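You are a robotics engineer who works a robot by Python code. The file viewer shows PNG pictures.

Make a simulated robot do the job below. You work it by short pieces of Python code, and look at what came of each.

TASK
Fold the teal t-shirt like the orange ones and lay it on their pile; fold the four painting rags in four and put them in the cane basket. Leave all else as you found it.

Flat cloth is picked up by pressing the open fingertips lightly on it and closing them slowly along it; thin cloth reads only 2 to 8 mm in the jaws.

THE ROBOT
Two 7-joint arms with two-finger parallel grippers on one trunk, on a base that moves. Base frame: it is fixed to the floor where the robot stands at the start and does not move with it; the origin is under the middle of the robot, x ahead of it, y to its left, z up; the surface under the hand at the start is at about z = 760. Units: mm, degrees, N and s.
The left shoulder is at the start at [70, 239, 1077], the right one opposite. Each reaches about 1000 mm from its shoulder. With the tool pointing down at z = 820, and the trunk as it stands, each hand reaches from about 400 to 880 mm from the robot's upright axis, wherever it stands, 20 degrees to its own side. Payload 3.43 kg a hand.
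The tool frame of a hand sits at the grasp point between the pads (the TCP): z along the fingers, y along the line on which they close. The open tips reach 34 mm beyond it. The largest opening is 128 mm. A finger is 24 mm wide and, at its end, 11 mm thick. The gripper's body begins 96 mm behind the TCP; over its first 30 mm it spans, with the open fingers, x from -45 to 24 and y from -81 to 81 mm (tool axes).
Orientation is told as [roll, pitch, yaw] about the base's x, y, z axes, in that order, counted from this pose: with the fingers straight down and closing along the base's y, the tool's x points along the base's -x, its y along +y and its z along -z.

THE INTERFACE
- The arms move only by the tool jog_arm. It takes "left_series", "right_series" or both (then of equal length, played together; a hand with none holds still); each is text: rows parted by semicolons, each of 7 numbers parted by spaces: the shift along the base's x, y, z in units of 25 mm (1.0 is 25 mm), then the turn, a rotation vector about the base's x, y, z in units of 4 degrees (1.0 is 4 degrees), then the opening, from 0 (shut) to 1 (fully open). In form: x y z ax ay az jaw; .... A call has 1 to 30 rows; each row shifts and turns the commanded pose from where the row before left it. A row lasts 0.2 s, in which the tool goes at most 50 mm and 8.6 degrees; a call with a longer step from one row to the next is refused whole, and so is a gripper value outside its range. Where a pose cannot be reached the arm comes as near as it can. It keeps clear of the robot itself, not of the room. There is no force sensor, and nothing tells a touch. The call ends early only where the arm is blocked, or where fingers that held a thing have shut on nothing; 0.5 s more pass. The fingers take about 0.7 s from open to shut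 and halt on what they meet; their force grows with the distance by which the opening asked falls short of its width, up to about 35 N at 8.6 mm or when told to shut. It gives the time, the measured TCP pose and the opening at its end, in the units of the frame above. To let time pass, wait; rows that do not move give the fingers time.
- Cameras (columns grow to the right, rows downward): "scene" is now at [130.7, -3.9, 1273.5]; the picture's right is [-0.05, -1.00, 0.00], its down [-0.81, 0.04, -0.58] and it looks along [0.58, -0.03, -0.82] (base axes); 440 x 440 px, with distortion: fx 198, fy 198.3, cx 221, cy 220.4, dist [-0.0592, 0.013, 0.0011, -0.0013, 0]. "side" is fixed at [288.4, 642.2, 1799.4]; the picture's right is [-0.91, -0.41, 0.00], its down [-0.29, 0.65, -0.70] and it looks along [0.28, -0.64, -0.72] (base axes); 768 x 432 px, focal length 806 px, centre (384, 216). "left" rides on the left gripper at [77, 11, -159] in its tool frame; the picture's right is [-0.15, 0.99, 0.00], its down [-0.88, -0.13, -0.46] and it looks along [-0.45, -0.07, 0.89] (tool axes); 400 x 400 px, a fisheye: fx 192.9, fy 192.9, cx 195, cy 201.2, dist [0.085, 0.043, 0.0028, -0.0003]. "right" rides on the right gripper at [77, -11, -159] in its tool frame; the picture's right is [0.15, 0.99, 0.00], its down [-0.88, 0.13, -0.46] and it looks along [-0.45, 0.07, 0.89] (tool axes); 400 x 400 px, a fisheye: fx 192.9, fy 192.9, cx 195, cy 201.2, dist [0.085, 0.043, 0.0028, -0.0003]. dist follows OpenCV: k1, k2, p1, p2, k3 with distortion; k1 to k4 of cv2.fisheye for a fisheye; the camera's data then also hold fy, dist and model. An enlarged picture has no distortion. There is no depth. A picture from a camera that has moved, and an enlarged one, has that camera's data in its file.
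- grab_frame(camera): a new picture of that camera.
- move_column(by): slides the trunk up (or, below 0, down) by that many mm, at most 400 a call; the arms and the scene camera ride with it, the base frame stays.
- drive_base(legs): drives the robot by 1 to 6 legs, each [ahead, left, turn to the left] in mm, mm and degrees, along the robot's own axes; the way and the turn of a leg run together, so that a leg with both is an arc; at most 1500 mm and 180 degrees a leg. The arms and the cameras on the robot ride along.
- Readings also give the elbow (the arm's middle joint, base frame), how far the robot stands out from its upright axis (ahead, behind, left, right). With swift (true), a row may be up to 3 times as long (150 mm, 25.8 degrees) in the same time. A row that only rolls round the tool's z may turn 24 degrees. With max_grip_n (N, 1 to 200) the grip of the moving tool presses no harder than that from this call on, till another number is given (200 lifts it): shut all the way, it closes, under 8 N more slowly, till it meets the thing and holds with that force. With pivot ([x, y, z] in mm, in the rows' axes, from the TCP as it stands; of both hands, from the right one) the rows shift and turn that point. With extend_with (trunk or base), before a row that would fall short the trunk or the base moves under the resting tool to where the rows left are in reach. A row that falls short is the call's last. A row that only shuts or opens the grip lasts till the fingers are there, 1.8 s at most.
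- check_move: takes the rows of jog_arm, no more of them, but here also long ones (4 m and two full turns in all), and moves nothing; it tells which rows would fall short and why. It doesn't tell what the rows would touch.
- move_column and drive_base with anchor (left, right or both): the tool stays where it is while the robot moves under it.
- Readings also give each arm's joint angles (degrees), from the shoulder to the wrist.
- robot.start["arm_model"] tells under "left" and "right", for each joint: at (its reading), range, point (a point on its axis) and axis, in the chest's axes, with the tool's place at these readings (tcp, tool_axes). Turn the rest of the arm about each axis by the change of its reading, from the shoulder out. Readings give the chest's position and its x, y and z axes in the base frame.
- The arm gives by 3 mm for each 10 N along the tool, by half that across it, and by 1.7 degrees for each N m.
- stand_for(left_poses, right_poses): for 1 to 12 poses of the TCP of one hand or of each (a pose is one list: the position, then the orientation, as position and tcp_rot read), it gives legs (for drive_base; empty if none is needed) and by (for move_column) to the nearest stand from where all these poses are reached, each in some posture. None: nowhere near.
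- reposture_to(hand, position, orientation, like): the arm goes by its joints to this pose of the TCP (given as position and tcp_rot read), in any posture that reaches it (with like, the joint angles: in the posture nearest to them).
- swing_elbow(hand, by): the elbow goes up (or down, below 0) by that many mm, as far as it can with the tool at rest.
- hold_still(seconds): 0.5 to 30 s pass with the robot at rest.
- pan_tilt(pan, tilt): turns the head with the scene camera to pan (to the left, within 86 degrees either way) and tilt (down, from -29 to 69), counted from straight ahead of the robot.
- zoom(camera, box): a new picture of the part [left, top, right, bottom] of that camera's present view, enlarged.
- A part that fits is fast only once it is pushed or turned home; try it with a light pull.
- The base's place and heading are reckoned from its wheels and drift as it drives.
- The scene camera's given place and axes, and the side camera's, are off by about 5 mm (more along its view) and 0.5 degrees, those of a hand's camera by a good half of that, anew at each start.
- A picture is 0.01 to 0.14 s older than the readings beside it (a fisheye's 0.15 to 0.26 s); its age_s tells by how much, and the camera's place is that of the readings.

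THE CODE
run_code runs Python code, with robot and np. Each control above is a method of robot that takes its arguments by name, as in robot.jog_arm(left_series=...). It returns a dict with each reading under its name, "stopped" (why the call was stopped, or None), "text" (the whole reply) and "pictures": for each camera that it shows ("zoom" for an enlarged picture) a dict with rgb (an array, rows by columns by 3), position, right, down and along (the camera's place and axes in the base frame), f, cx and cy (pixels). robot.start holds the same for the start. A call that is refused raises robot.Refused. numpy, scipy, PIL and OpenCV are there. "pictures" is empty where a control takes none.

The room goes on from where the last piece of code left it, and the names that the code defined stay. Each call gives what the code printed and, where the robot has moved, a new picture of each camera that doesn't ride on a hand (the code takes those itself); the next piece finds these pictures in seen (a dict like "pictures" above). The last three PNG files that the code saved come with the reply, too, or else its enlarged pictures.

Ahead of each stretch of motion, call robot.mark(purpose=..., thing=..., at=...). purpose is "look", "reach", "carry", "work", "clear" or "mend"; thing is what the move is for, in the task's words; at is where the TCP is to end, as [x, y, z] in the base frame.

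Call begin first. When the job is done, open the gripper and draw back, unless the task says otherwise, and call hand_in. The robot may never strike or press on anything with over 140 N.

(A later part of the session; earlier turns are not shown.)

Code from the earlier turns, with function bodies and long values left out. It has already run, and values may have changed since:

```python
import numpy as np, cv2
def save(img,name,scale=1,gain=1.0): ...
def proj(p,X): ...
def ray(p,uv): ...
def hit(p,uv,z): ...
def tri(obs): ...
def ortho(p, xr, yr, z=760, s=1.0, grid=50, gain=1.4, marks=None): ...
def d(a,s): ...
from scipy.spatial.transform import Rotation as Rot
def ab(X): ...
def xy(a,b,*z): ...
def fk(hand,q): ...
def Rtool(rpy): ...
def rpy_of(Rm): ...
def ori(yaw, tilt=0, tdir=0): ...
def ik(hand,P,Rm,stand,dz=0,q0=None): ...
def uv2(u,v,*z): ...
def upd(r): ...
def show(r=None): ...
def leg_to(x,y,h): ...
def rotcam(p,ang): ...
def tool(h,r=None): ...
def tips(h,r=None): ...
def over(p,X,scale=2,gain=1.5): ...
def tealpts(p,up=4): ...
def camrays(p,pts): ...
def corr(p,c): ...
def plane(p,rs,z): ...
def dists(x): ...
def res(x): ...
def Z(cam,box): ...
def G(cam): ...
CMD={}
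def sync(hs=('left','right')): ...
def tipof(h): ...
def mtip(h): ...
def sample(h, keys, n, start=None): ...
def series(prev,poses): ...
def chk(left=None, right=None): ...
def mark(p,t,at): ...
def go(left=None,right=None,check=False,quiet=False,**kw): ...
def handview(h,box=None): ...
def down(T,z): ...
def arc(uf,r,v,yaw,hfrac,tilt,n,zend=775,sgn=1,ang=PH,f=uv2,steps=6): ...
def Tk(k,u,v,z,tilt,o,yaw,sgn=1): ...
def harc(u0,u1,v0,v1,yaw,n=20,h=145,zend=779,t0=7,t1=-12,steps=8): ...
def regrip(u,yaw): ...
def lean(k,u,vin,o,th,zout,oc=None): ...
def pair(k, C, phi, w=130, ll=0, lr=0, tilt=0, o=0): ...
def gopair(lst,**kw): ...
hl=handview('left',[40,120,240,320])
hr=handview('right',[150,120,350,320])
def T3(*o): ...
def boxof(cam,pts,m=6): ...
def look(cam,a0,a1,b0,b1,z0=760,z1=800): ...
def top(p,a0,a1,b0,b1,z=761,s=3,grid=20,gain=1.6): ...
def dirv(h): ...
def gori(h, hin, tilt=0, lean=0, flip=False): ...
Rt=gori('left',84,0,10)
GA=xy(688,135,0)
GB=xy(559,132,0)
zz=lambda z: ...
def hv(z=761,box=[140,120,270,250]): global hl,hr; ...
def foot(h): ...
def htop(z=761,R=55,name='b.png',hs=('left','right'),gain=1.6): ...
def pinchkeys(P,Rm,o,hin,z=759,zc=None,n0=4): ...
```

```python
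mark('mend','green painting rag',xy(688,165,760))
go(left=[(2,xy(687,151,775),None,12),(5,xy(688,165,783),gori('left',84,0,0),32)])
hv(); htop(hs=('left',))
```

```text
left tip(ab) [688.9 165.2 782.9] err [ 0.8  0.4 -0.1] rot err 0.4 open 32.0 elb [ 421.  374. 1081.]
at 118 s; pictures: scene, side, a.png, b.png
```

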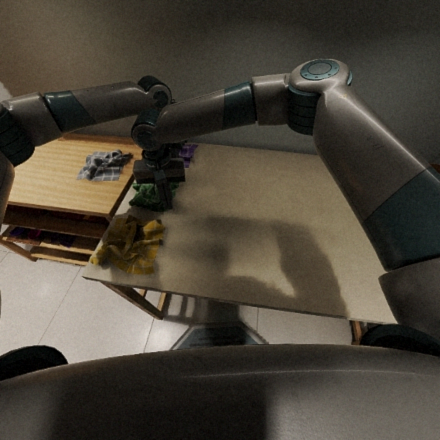

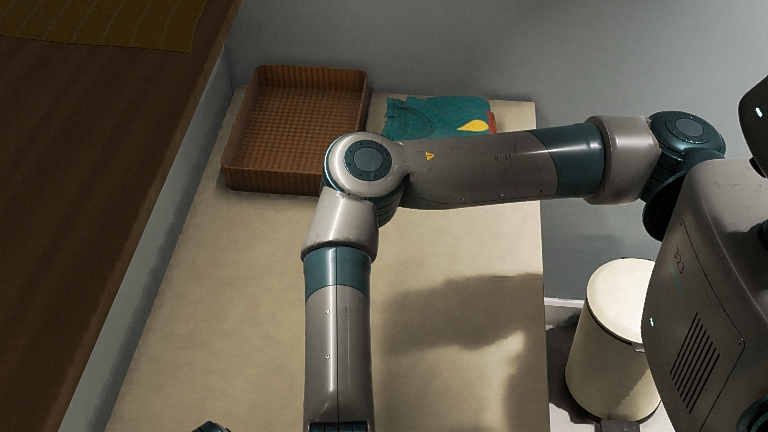

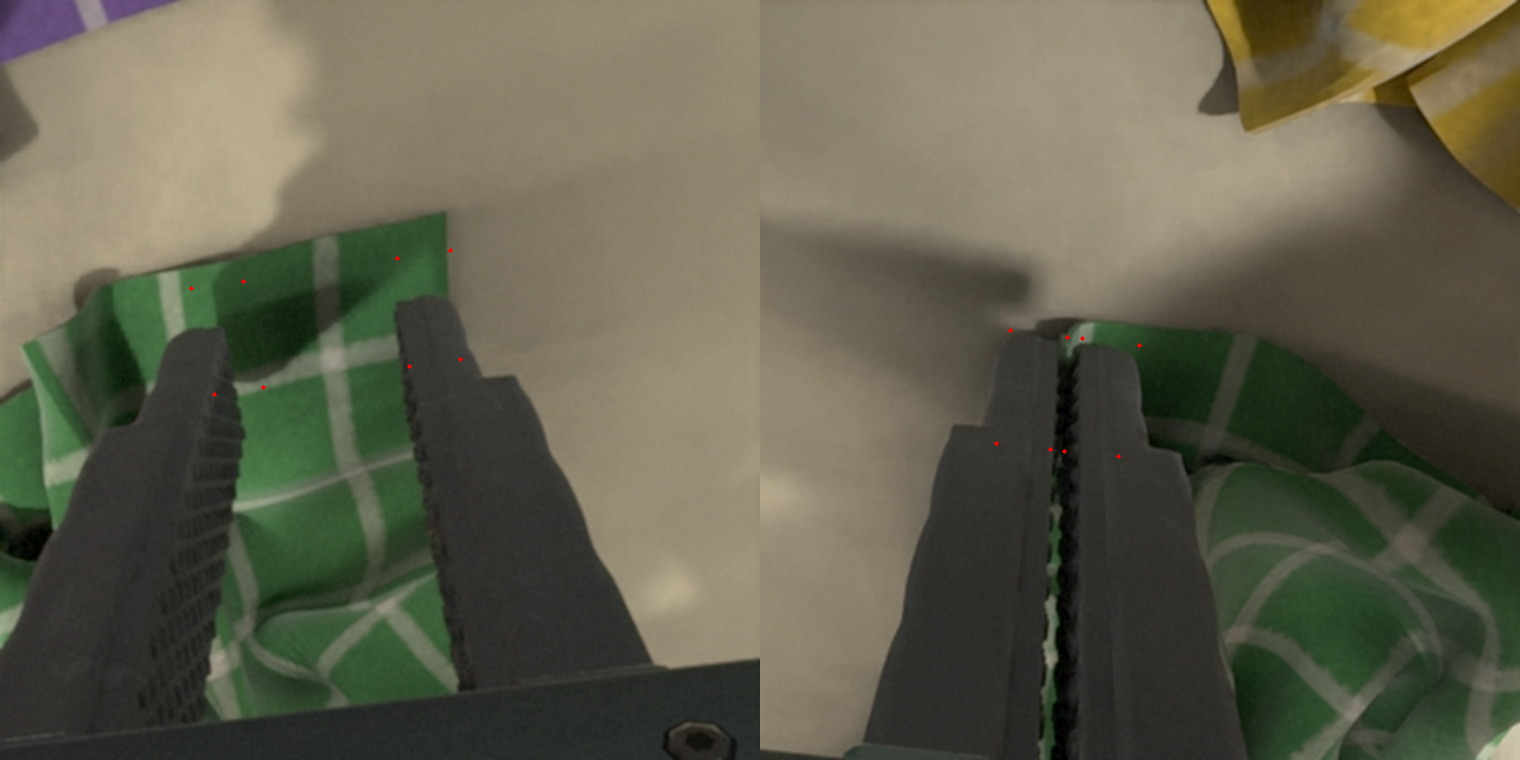

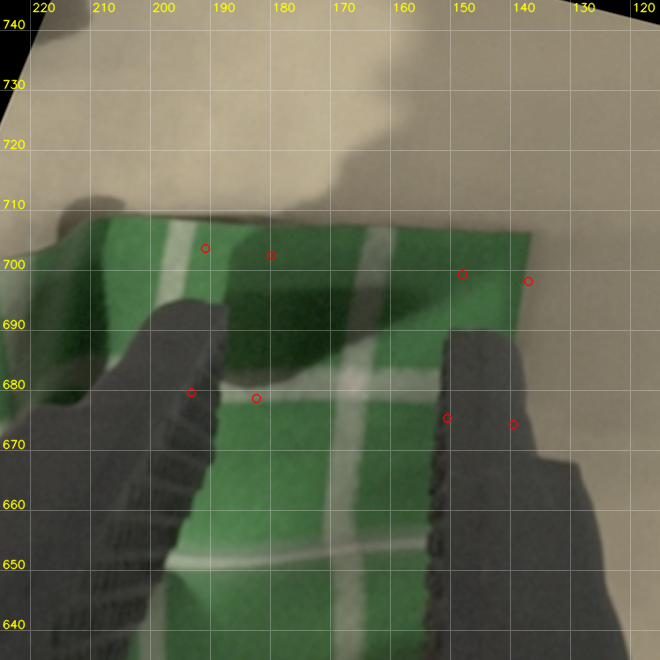

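```python
go(left=pinchkeys(xy(692,157),gori('left',85,0,0),28,85,z=758.7))
hv(box=[160,140,250,230])
```

```text
left tip(ab) [693.9 166.3 761.6] err [ 1.4 -1.3  2.9] rot err 0.4 open 2.3 elb [ 423.  371. 1071.]
at 121 s; pictures: scene, side, a.png
```

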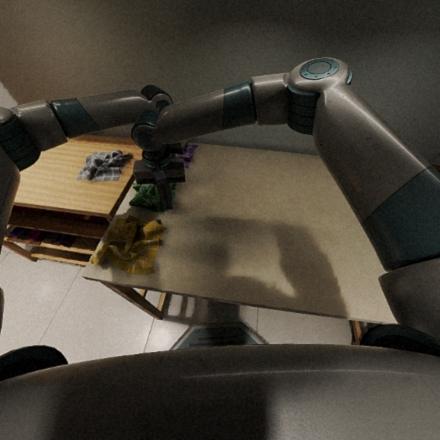

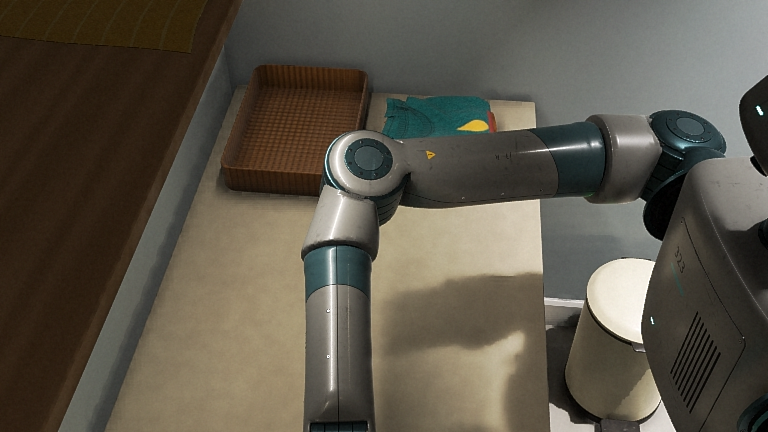

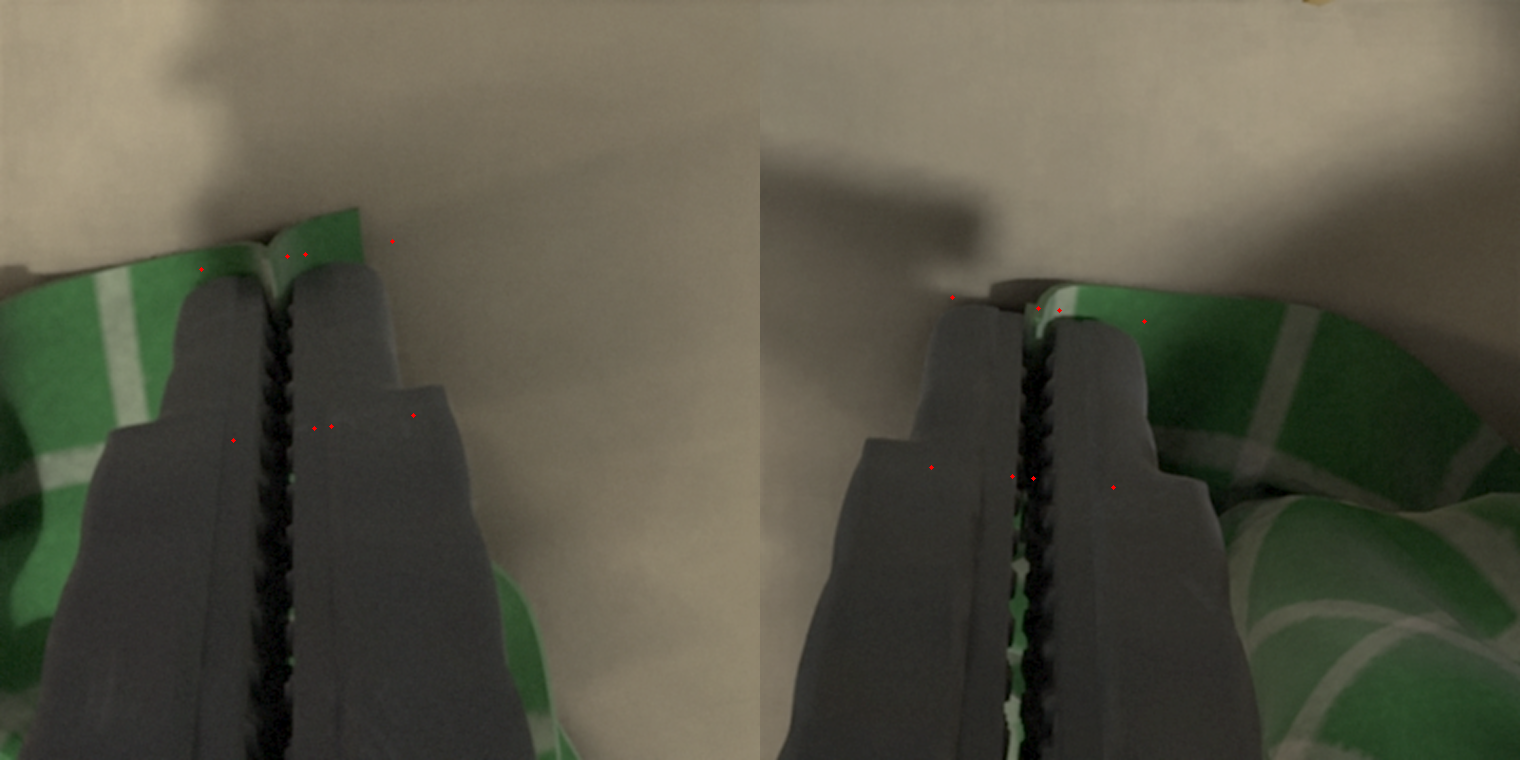

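```python
mark('work','green painting rag',xy(560,70,1040))
gopair([pair(4,xy(626,160,830),28,w=150),pair(9,xy(605,150,940),42,w=185),pair(16,xy(555,70,1045),85,w=205)])
s=look('scene',470,640,-70,210,780,1060); save(s['rgb'],'b.png',2,1.8)
hv(box=[100,60,300,260])
```

```text
left tip(ab) [ 596.2  164.6 1044.7] err [ 0.4  0.7 -0.3] rot err 0.2 open 2.3 elb [ 360.  397. 1242.]
right tip(ab) [ 515.   -23.3 1045.8] err [0.3 1.  0.8] rot err 0.3 open 2.5 elb [ 556. -353. 1259.]
at 125 s; pictures: scene, side, b.png, a.png
```

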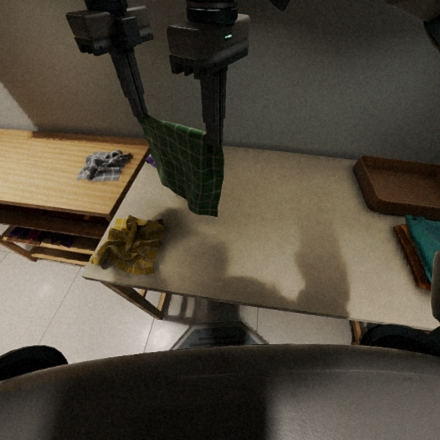

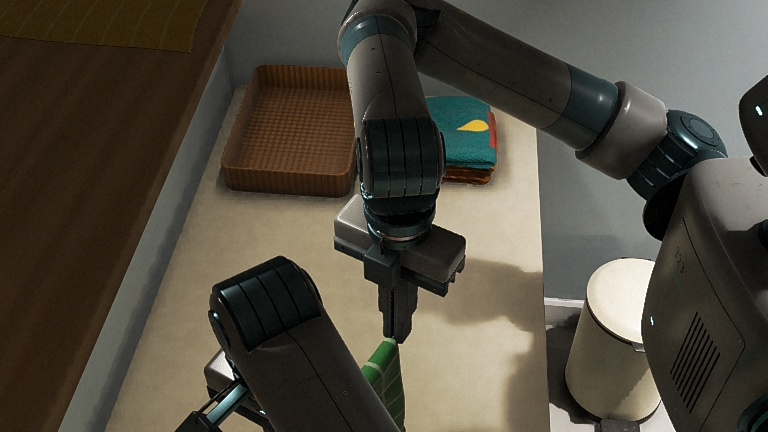

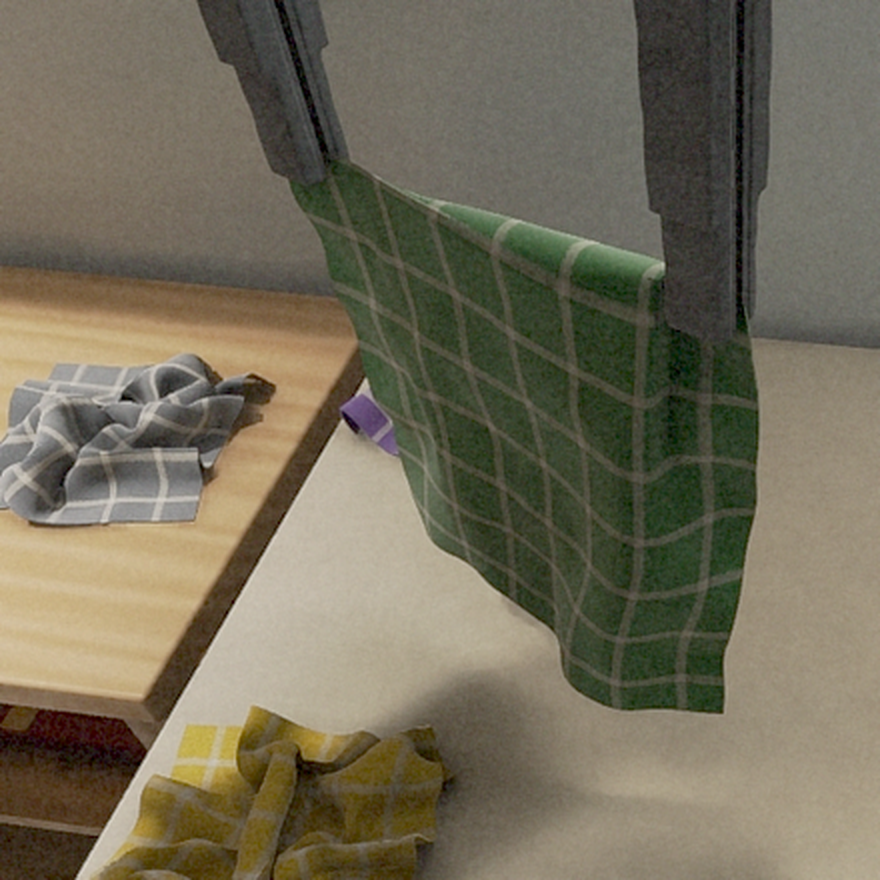

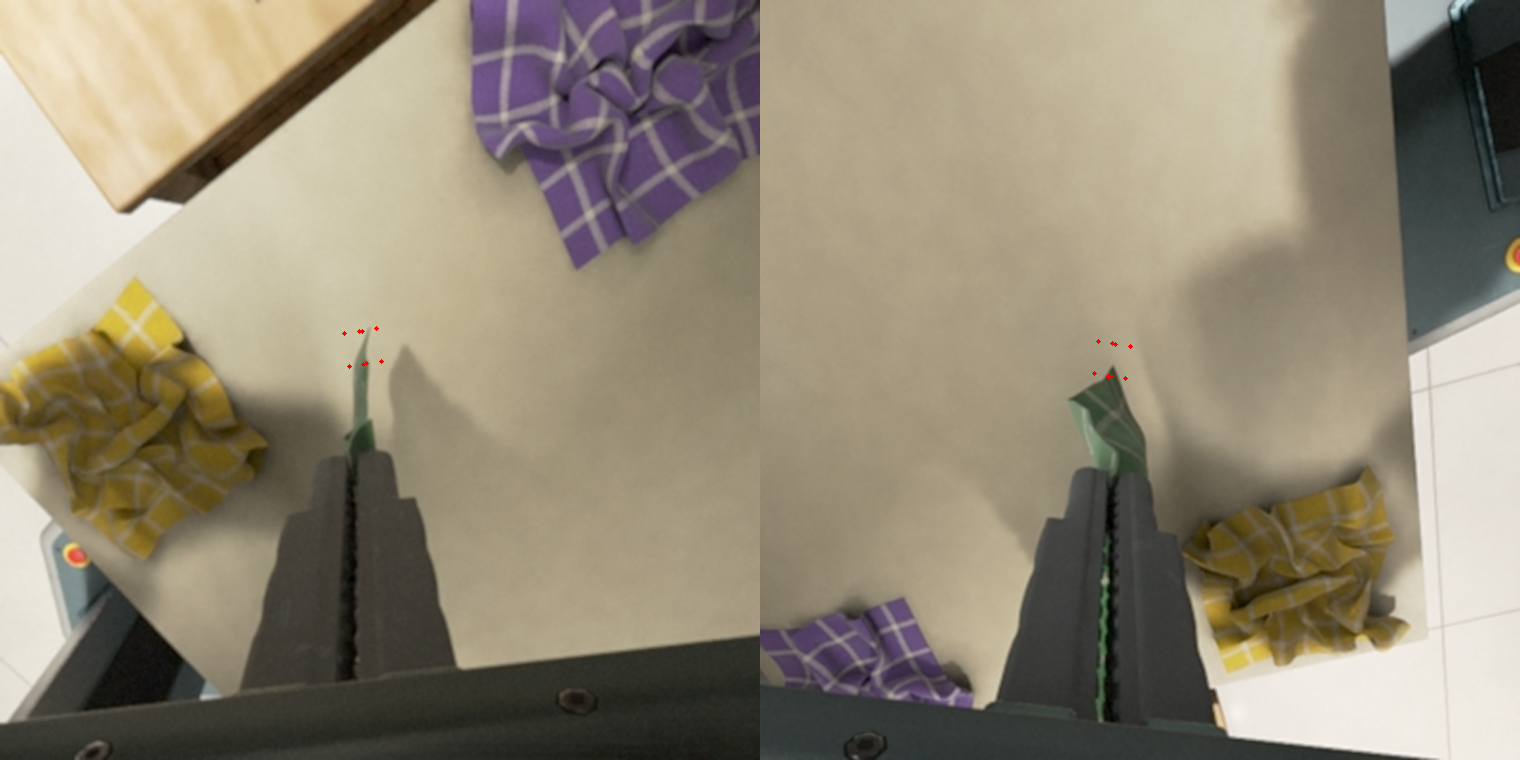

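```python
def hang(p,name='a.png',s=2.6,H=330):
    A,B=mtip('left'),mtip('right'); e=(B-A); e[2]=0; w=np.linalg.norm(e); e/=w
    ts=np.arange(-50,w+50,1/s); zs=np.arange(A[2]+30,A[2]-H,-1/s); Tt,Zz=np.meshgrid(ts,zs)
    X=np.stack([A[0]+Tt*e[0],A[1]+Tt*e[1],Zz],-1); uv=proj(p,X).astype(np.float32)
    im=cv2.remap(np.asarray(p['rgb']),uv[...,0],uv[...,1],cv2.INTER_CUBIC); im=np.clip(255*(im/255.)**(1/1.9),0,255).astype(np.uint8)
    for t in range(-40,int(w)+50,20):
        c=int((t+50)*s); cv2.line(im,(c,0),(c,8),(255,255,0),1); cv2.putText(im,str(t),(c-8,20),0,0.38,(255,255,0),1,cv2.LINE_AA)
    for t in range(0,H,20):
        r=int((t+30)*s); cv2.line(im,(0,r),(im.shape[1],r),(200,200,0),1); cv2.putText(im,str(t),(2,r-2),0,0.38,(255,255,0),1,cv2.LINE_AA)
    save(im,name); print('w',w)
hang(s)
print(T3((s,(724,713),2),(hr,(1113-760,366),1.9)))
```

```text
w 204.71031031793288
(array([512.8, -27.9, 811.4]), array([0.7, 0.7]))
at 125 s; pictures: a.png
```

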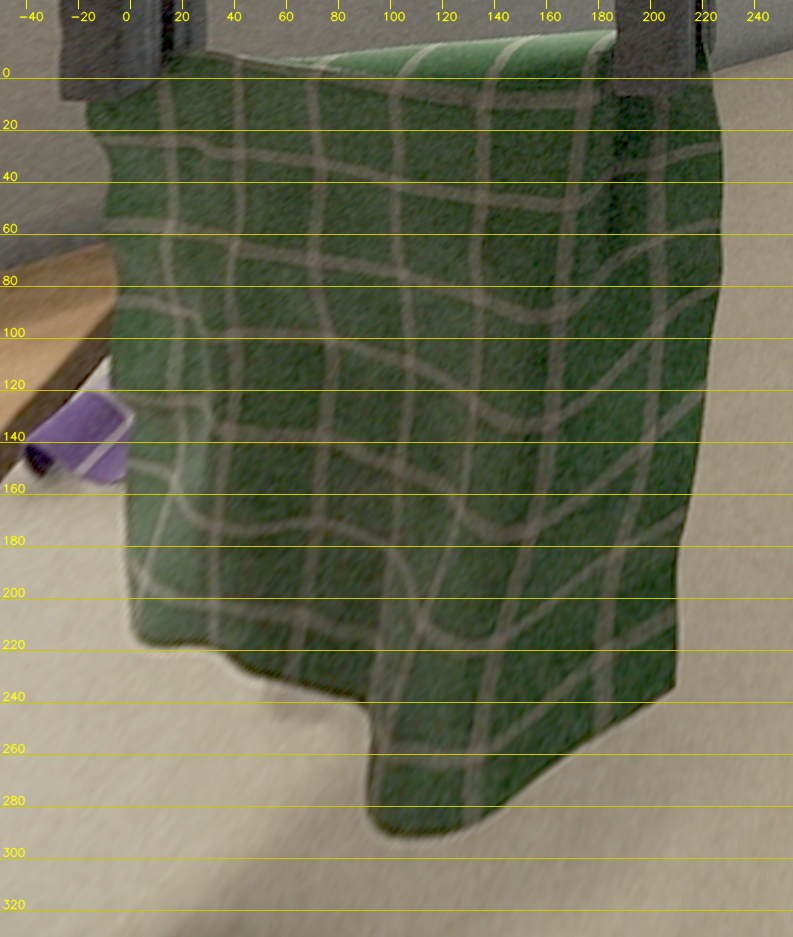

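```python
mark('look','wall shelf over the table',mtip('left'))
r=upd(robot.pan_tilt(pan=-2.8,tilt=38))
s=Z('scene',[0,0,440,220]); save(s['rgb'],'b.png',2.2,2.0)
sd=Z('side',[0,0,300,340]); save(sd['rgb'],'c.png',1.2,1.5)
```

```text
at 127 s; pictures: scene, side, b.png, c.png
```

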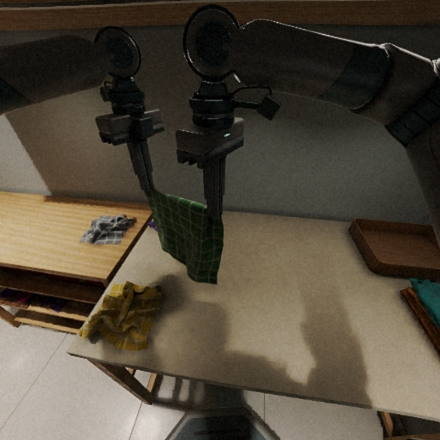

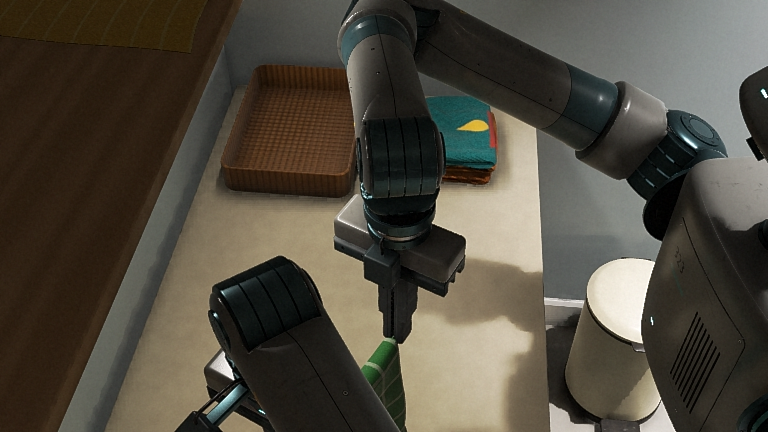

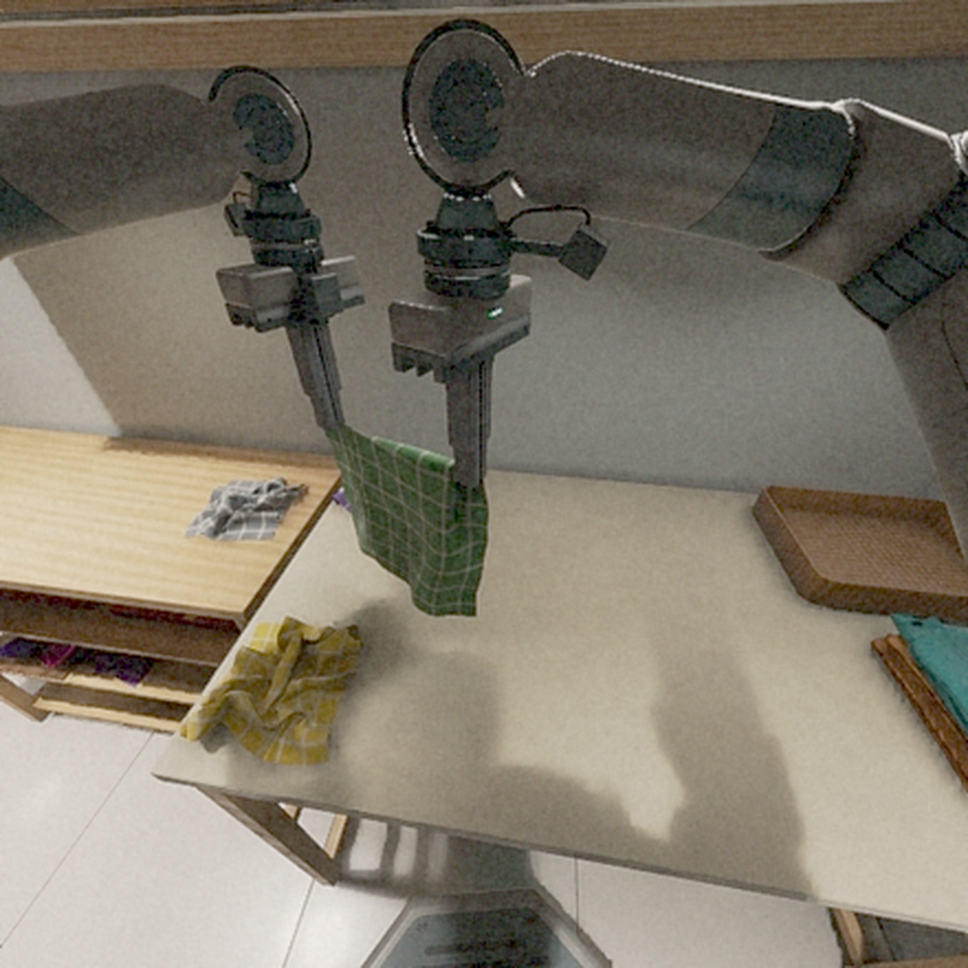

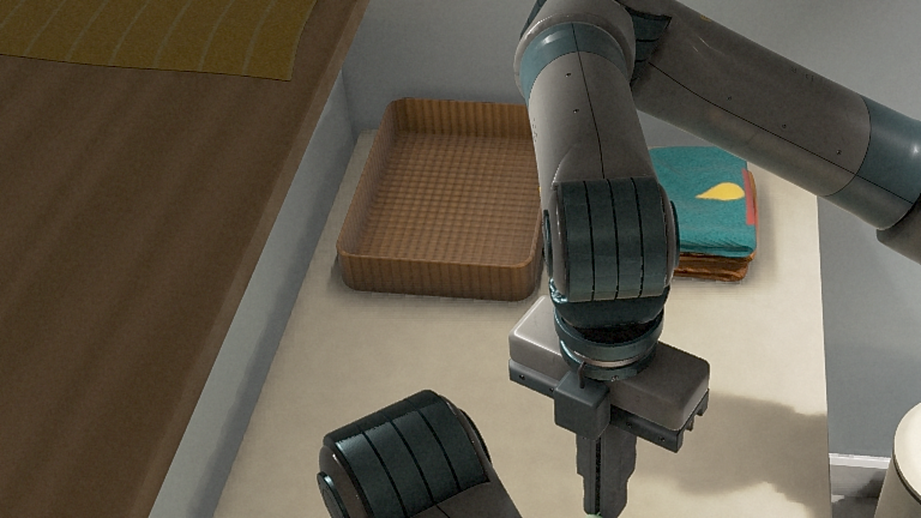

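```python
def slope(p,px,sc):
    r=ab(ray(p,d(px,sc))); o=ab(p['position']); return o[0],o[2],r[2]/r[0]
a1,z1,m1=slope(sd,(285,200),1.2); print(a1,z1,m1)
for px in [(200,22),(700,8),(700,60),(200,68)]:
    a2,z2_,m2=slope(s,px,2.2); a=(z2_-z1+m1*a1-m2*a2)/(m1-m2); print(px,'edge a,z',a,z1+m1*(a-a1),'z at wall',z2_+m2*(945-a2))
sv=Z('scene',[0,270,90,330]); save(sv['rgb'],'b.png',2,2.0)
```

```text
477.9570010035736 1793.293390141069 -1.9910236555178809
(200, 22) edge a,z 679.5511355899364 1391.9146993659654 z at wall 1445.493600707636
(700, 8) edge a,z 680.5387038210866 1389.9484276563073 z at wall 1442.1535139234327
(700, 60) edge a,z 693.3810568077713 1364.3789990673074 z at wall 1399.9192182297138
(200, 68) edge a,z 692.6757289941945 1365.7833234290335 z at wall 1402.1824790045264
at 127 s; pictures: b.png
```

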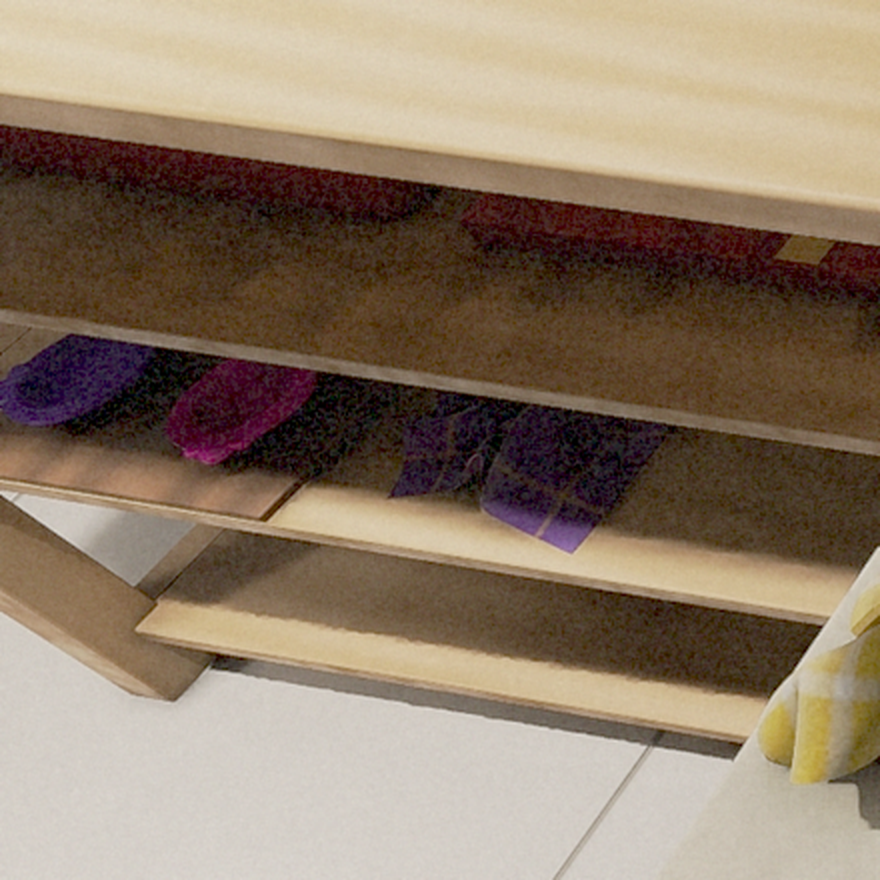

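```python
mark('work','green painting rag',xy(650,-285,850))
tx,ty=xy(60,-150)
r=upd(robot.drive_base(legs=[leg_to(tx,ty,-8)])); show(); sync()
print(ab(mtip('left')),ab(mtip('right')))
BC=-285
lst=[pair(9,xy(455,BC,1015),108.3,w=226),pair(12,xy(480,BC,988),108.3,w=228),pair(17,xy(570,BC,935),108.3,w=228),pair(24,xy(690,BC,830),108.3,w=228)]
S=gopair(lst,check=True)
```

```text
left [714.2, -57.2, 1078.6] [0.0, -0.2, -134.3] open 2.3 q [115.9, 31.6, -91.5, 92.6, 112.8, -100.7, -62.6] elb(ab) [ 626.   51. 1242.]
right [570.1, -203.3, 1079.7] [-0.2, 0.3, 45.6] open 2.5 q [115.4, 17.9, -82.6, 105.3, 117.3, -97.8, 36.4] elb(ab) [ 300. -654. 1259.]
base [104.7, -122.3, -8.8] t 129.7 chest [106.5, -122.3, 1075.4]
[ 660.  -278.6 1044.6] [ 477.3 -372.2 1045.7]
rows 28
every row is in reach
at 130 s; pictures: scene, side
```

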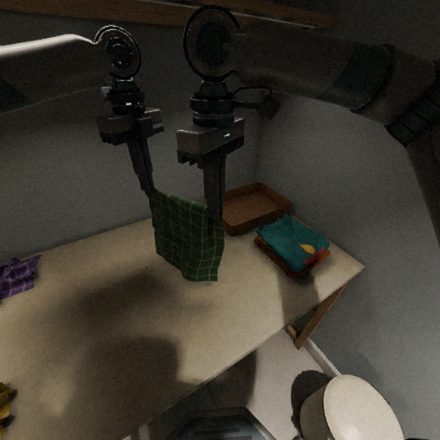

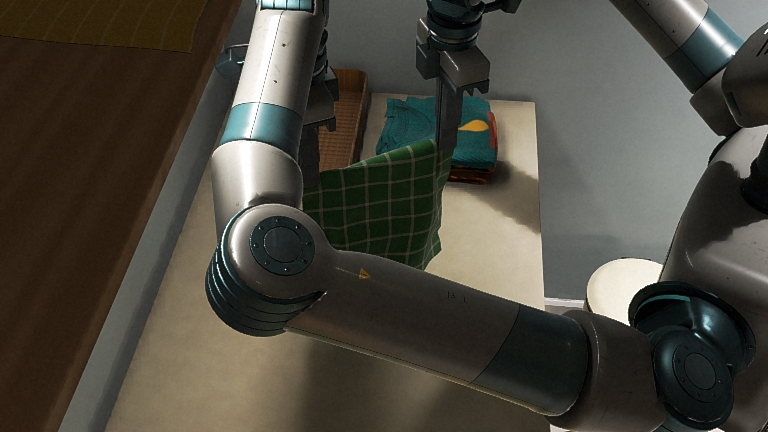

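```python
gopair([pair(12,xy(455,BC,1015),108.3,w=223),pair(15,xy(480,BC,988),108.3,w=225),pair(20,xy(570,BC,935),108.3,w=225),pair(27,xy(690,BC,830),108.3,w=225)])
s=look('scene',470,720,BC-160,BC+160,760,840); save(s['rgb'],'b.png',2,1.8)
sd=look('side',470,720,BC-160,BC+160,760,800)
save(np.hstack([top(q,470,730,BC-160,BC+160,s=2.4) for q in(s,sd)]),'a.png')
```

```text
left tip(ab) [ 689.4 -173.5  829.6] err [-0.3 -1.1 -0.4] rot err 0.5 open 2.4 elb [ 632.  155. 1160.]
right tip(ab) [ 689.2 -397.4  829.9] err [-0.8 -0.1 -0.1] rot err 0.2 open 2.5 elb [ 399. -579. 1091.]
at 139 s; pictures: scene, side, b.png, a.png
```

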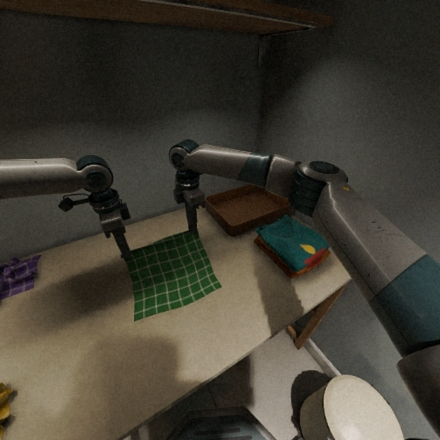

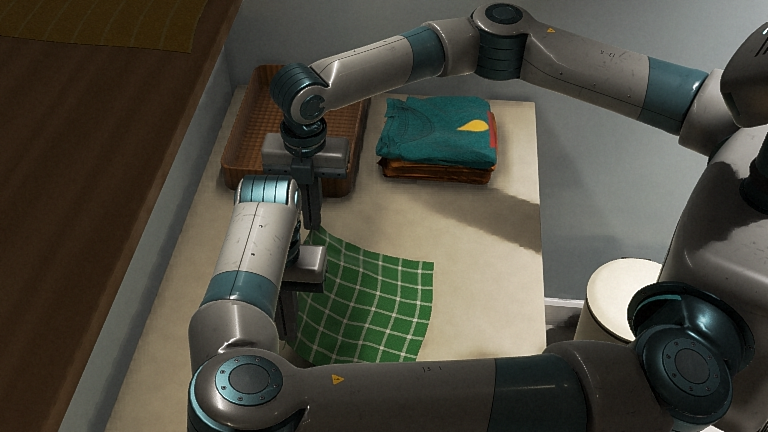

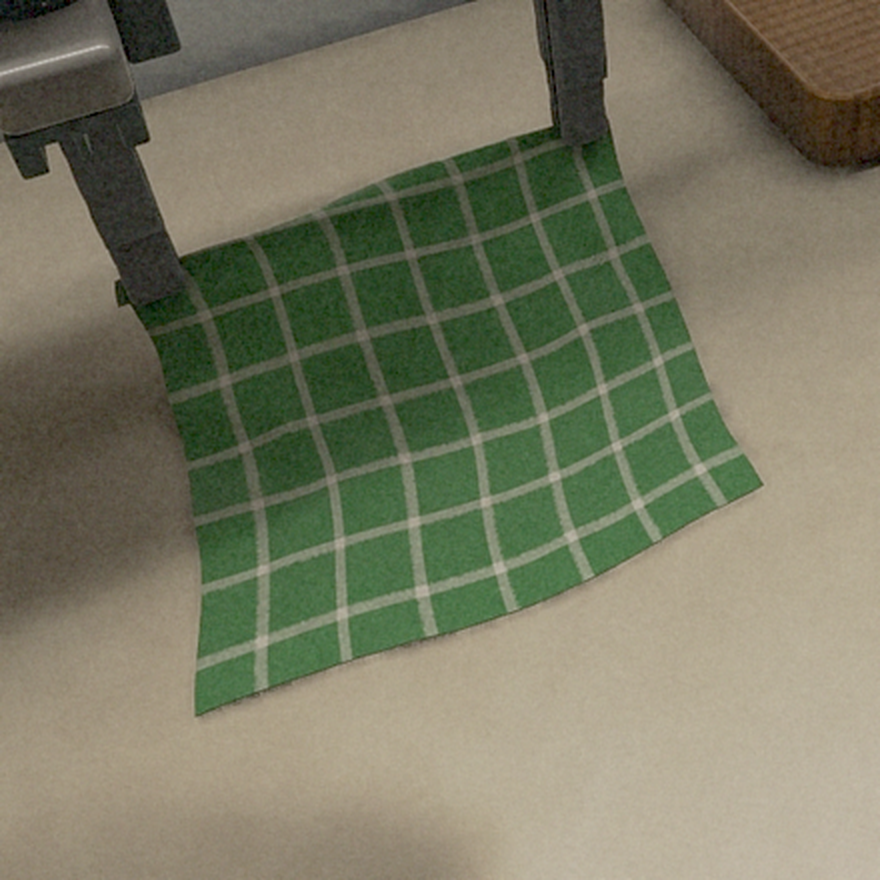

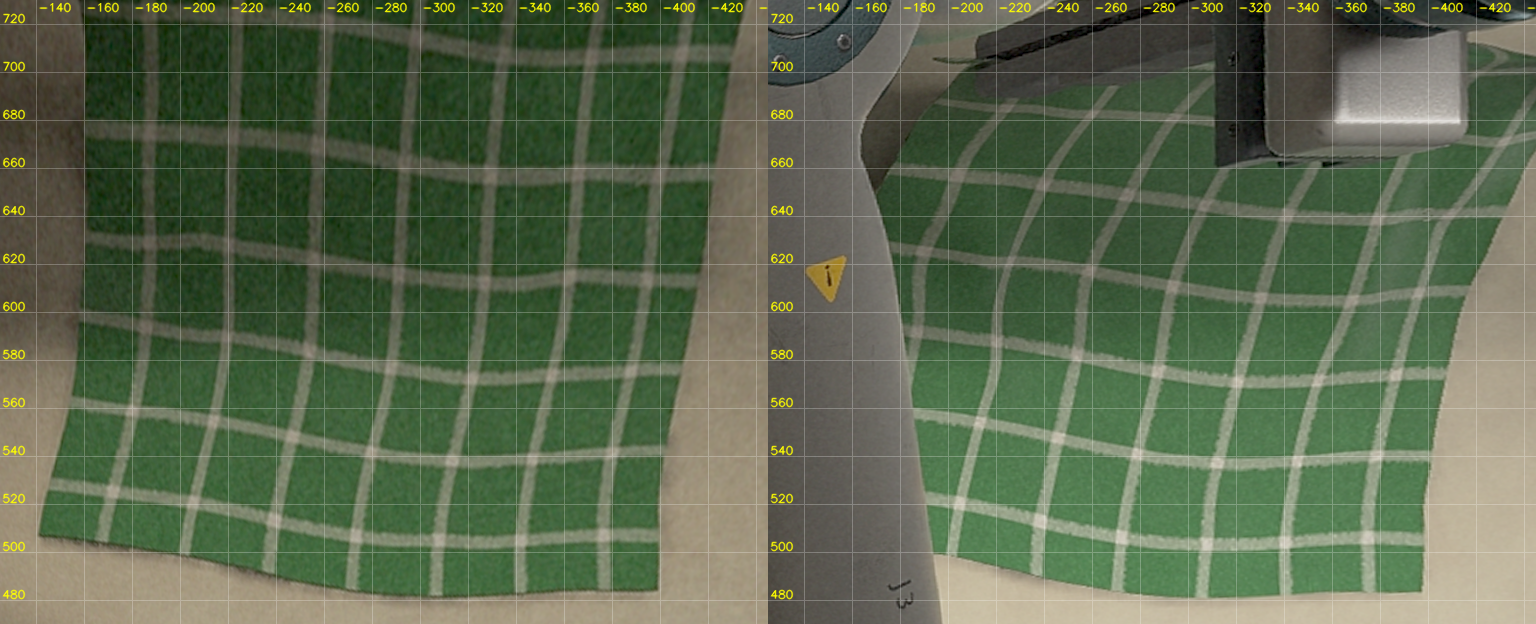

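```python
mark('work','green painting rag',xy(525,-274,772))
PF=108.3-6.2
lst=[pair(4,xy(645,-283,858),107,w=226,tilt=-4),pair(8,xy(580,-278,838),104.5,w=226,tilt=-12,ll=-5),pair(13,xy(524,-274.5,772),PF,w=227,tilt=-20,ll=-12)]
S=gopair(lst,check=True)
```

```text
rows 13
every row is in reach
at 139 s; pictures: scene, side
```

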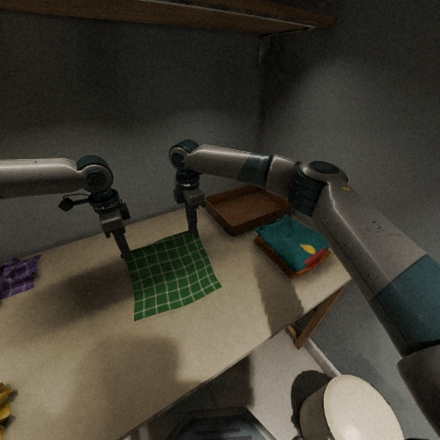

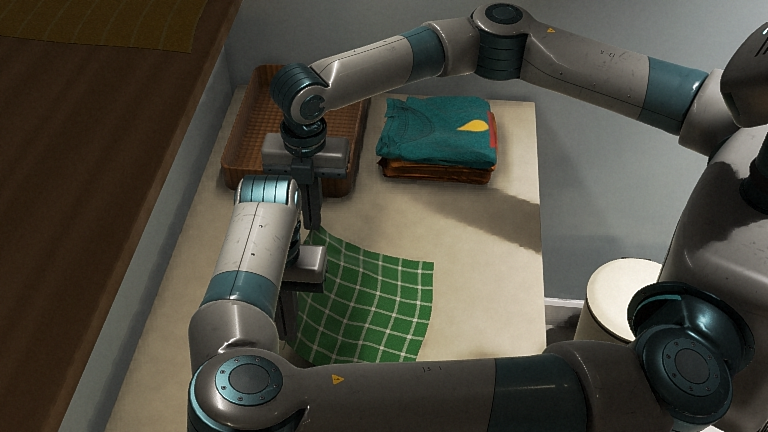

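```python
gopair(lst)
s=look('scene',470,660,BC-150,BC+160,760,790); save(s['rgb'],'b.png',2,1.8)
hv(box=[130,110,280,260]); htop(z=763)
```

```text
left tip(ab) [ 534.8 -163.6  772.4] err [-0.8 -2.3  0.4] rot err 0.4 open 2.4 elb [ 651.   15. 1161.]
right tip(ab) [ 510.6 -387.7  772. ] err [-1.  -0.7  0. ] rot err 0.3 open 2.5 elb [ 313. -699. 1051.]
at 142 s; pictures: scene, side, a.png, b.png
```

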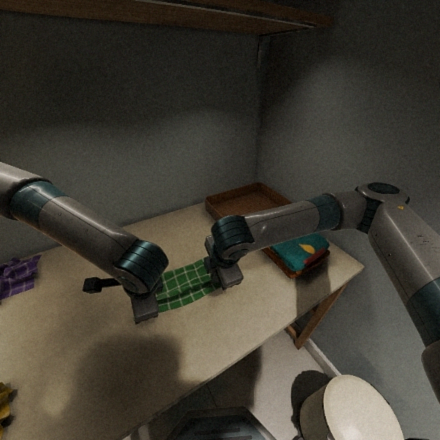

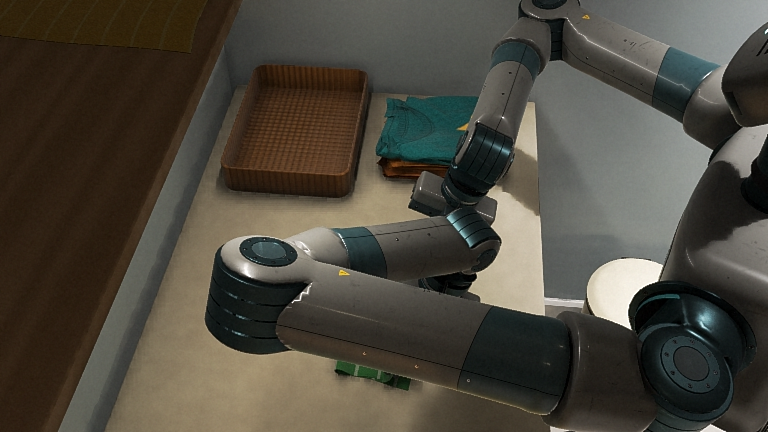

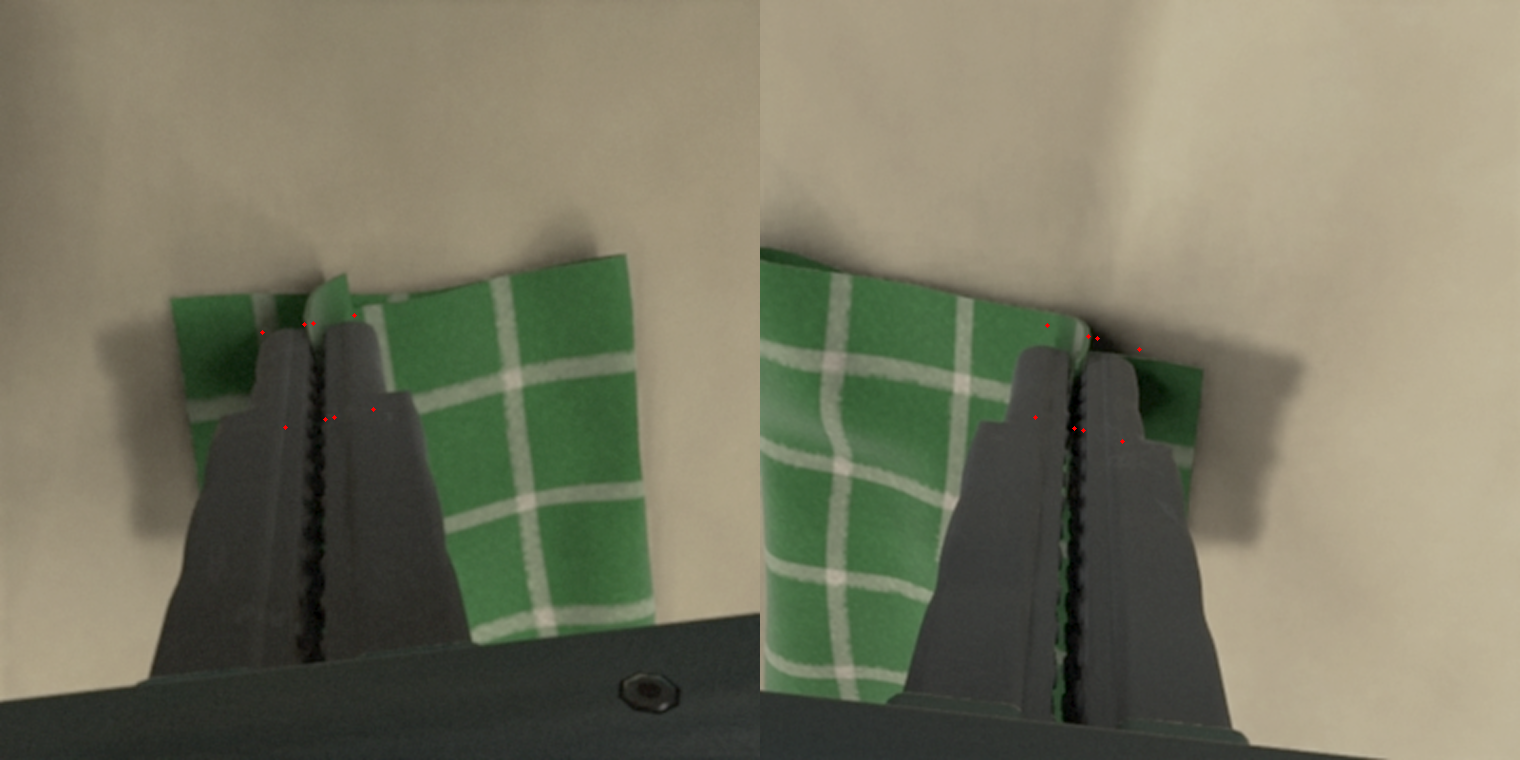

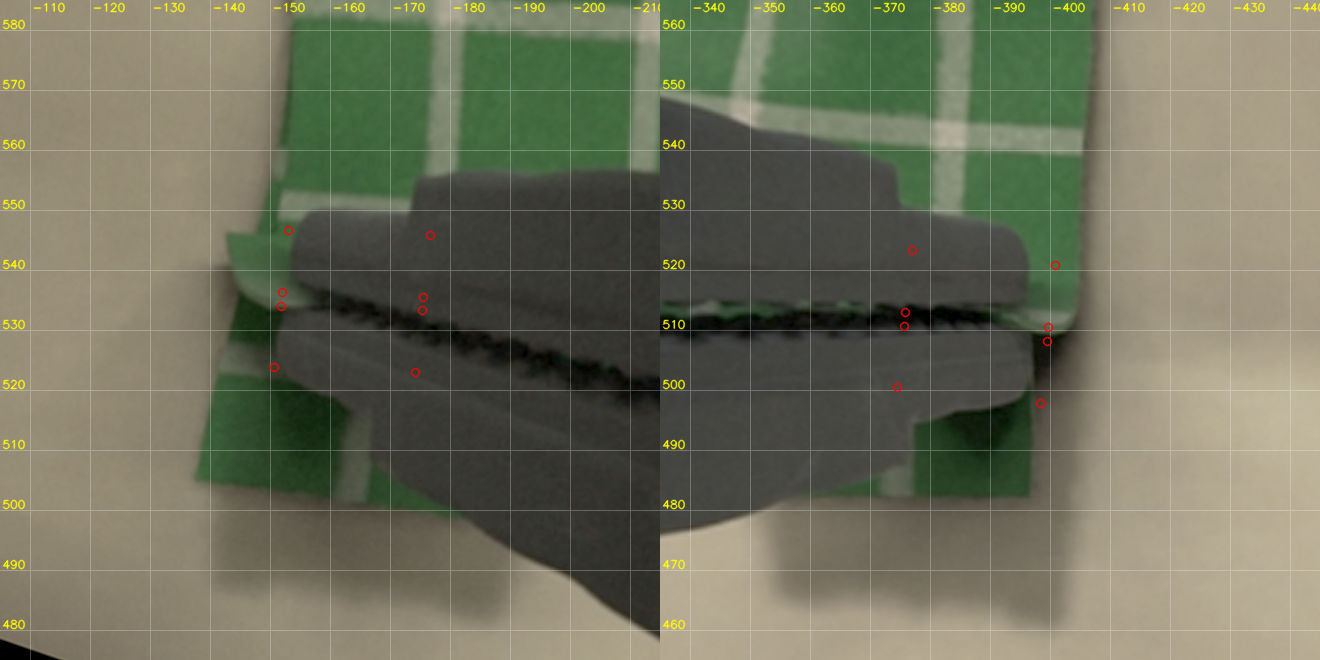

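```python
RL,RR=CMD['left'][1],CMD['right'][1]
go(left=[(2,xy(546,-159,788),None,0),(4,xy(549,-157,774),None,0),(6,xy(555,-157,775),None,20),(10,xy(526,-155,777),None,22),(13,xy(512,-150,810),None,26)],
   right=[(2,xy(513,-385,775),None,0),(4,xy(513,-383,772),None,0),(6,xy(519,-383,774),None,20),(10,xy(494,-382,777),None,22),(13,xy(480,-380,810),None,26)])
hv(box=[110,100,300,290]); 
s=look('scene',470,660,BC-150,BC+160,760,790); save(s['rgb'],'b.png',2,1.8)
```

```text
left hand would fall short: row 11, 12, 13 (row 11: joint 4 at its end (1 is at the shoulder); short by 8.0 mm and 0.0 degrees; the last pose is in reach with the trunk moved by 100.0 mm; with extend_with the robot looks for a place from which the rows are in reach)
Traceback (most recent call last):
  File "code61", line 3, in <module>
    go(left=[(2,xy(546,-159,788),None,0),(4,xy(549,-157,774),None,0),(6,xy(555,-157,775),None,20),(10,xy(526,-155,777),None,22),(13,xy(512,-150,810),None,26)],
    ~~^^^^^^^^^^^^^^^^^^^^^^^^^^^^^^^^^^^^^^^^^^^^^^^^^^^^^^^^^^^^^^^^^^^^^^^^^^^^^^^^^^^^^^^^^^^^^^^^^^^^^^^^^^^^^^^^^^^^^^^^^^^^^^^^^^^^^^^^^^^^^^^^^^^^^^^^^
  File "code14", line 18, in go
    raise RuntimeError('not in reach')
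RuntimeError: not in reach
at 142 s; pictures: scene, side
```

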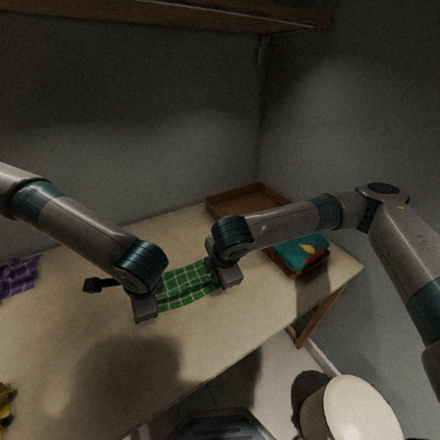

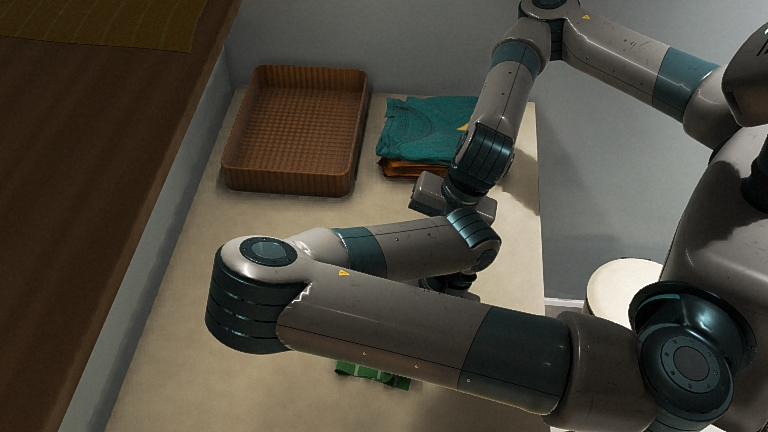

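```python
Lu=pair(0,[0,0,0],PF,tilt=-12,ll=-10)[0][2]; Lv,Rv=[p[2] for p in pair(0,[0,0,0],PF-8,tilt=-2,ll=-6)]
go(left=[(2,xy(546,-159,788),None,0),(4,xy(549,-157,774),None,0),(6,xy(555,-157,775),None,20),(10,xy(526,-155,776),Lu,22),(13,xy(515,-150,815),Lv,26)],
   right=[(2,xy(513,-385,775),None,0),(4,xy(513,-383,772),None,0),(6,xy(519,-383,774),None,20),(10,xy(494,-382,777),None,22),(13,xy(480,-372,815),Rv,26)])
hv(box=[110,100,300,290]); 
s=look('scene',470,660,BC-150,BC+160,760,790); save(s['rgb'],'b.png',2,1.8)
```

```text
rows 14
left tip(ab) [ 514.1 -151.3  815.5] err [-0.5 -1.5  0.5] rot err 0.2 open 26.6 elb [ 638.  116. 1181.]
right tip(ab) [ 479.2 -372.1  815.1] err [-0.7 -0.3  0.1] rot err 0.2 open 25.8 elb [ 333. -679. 1081.]
at 146 s; pictures: scene, side, a.png, b.png
```

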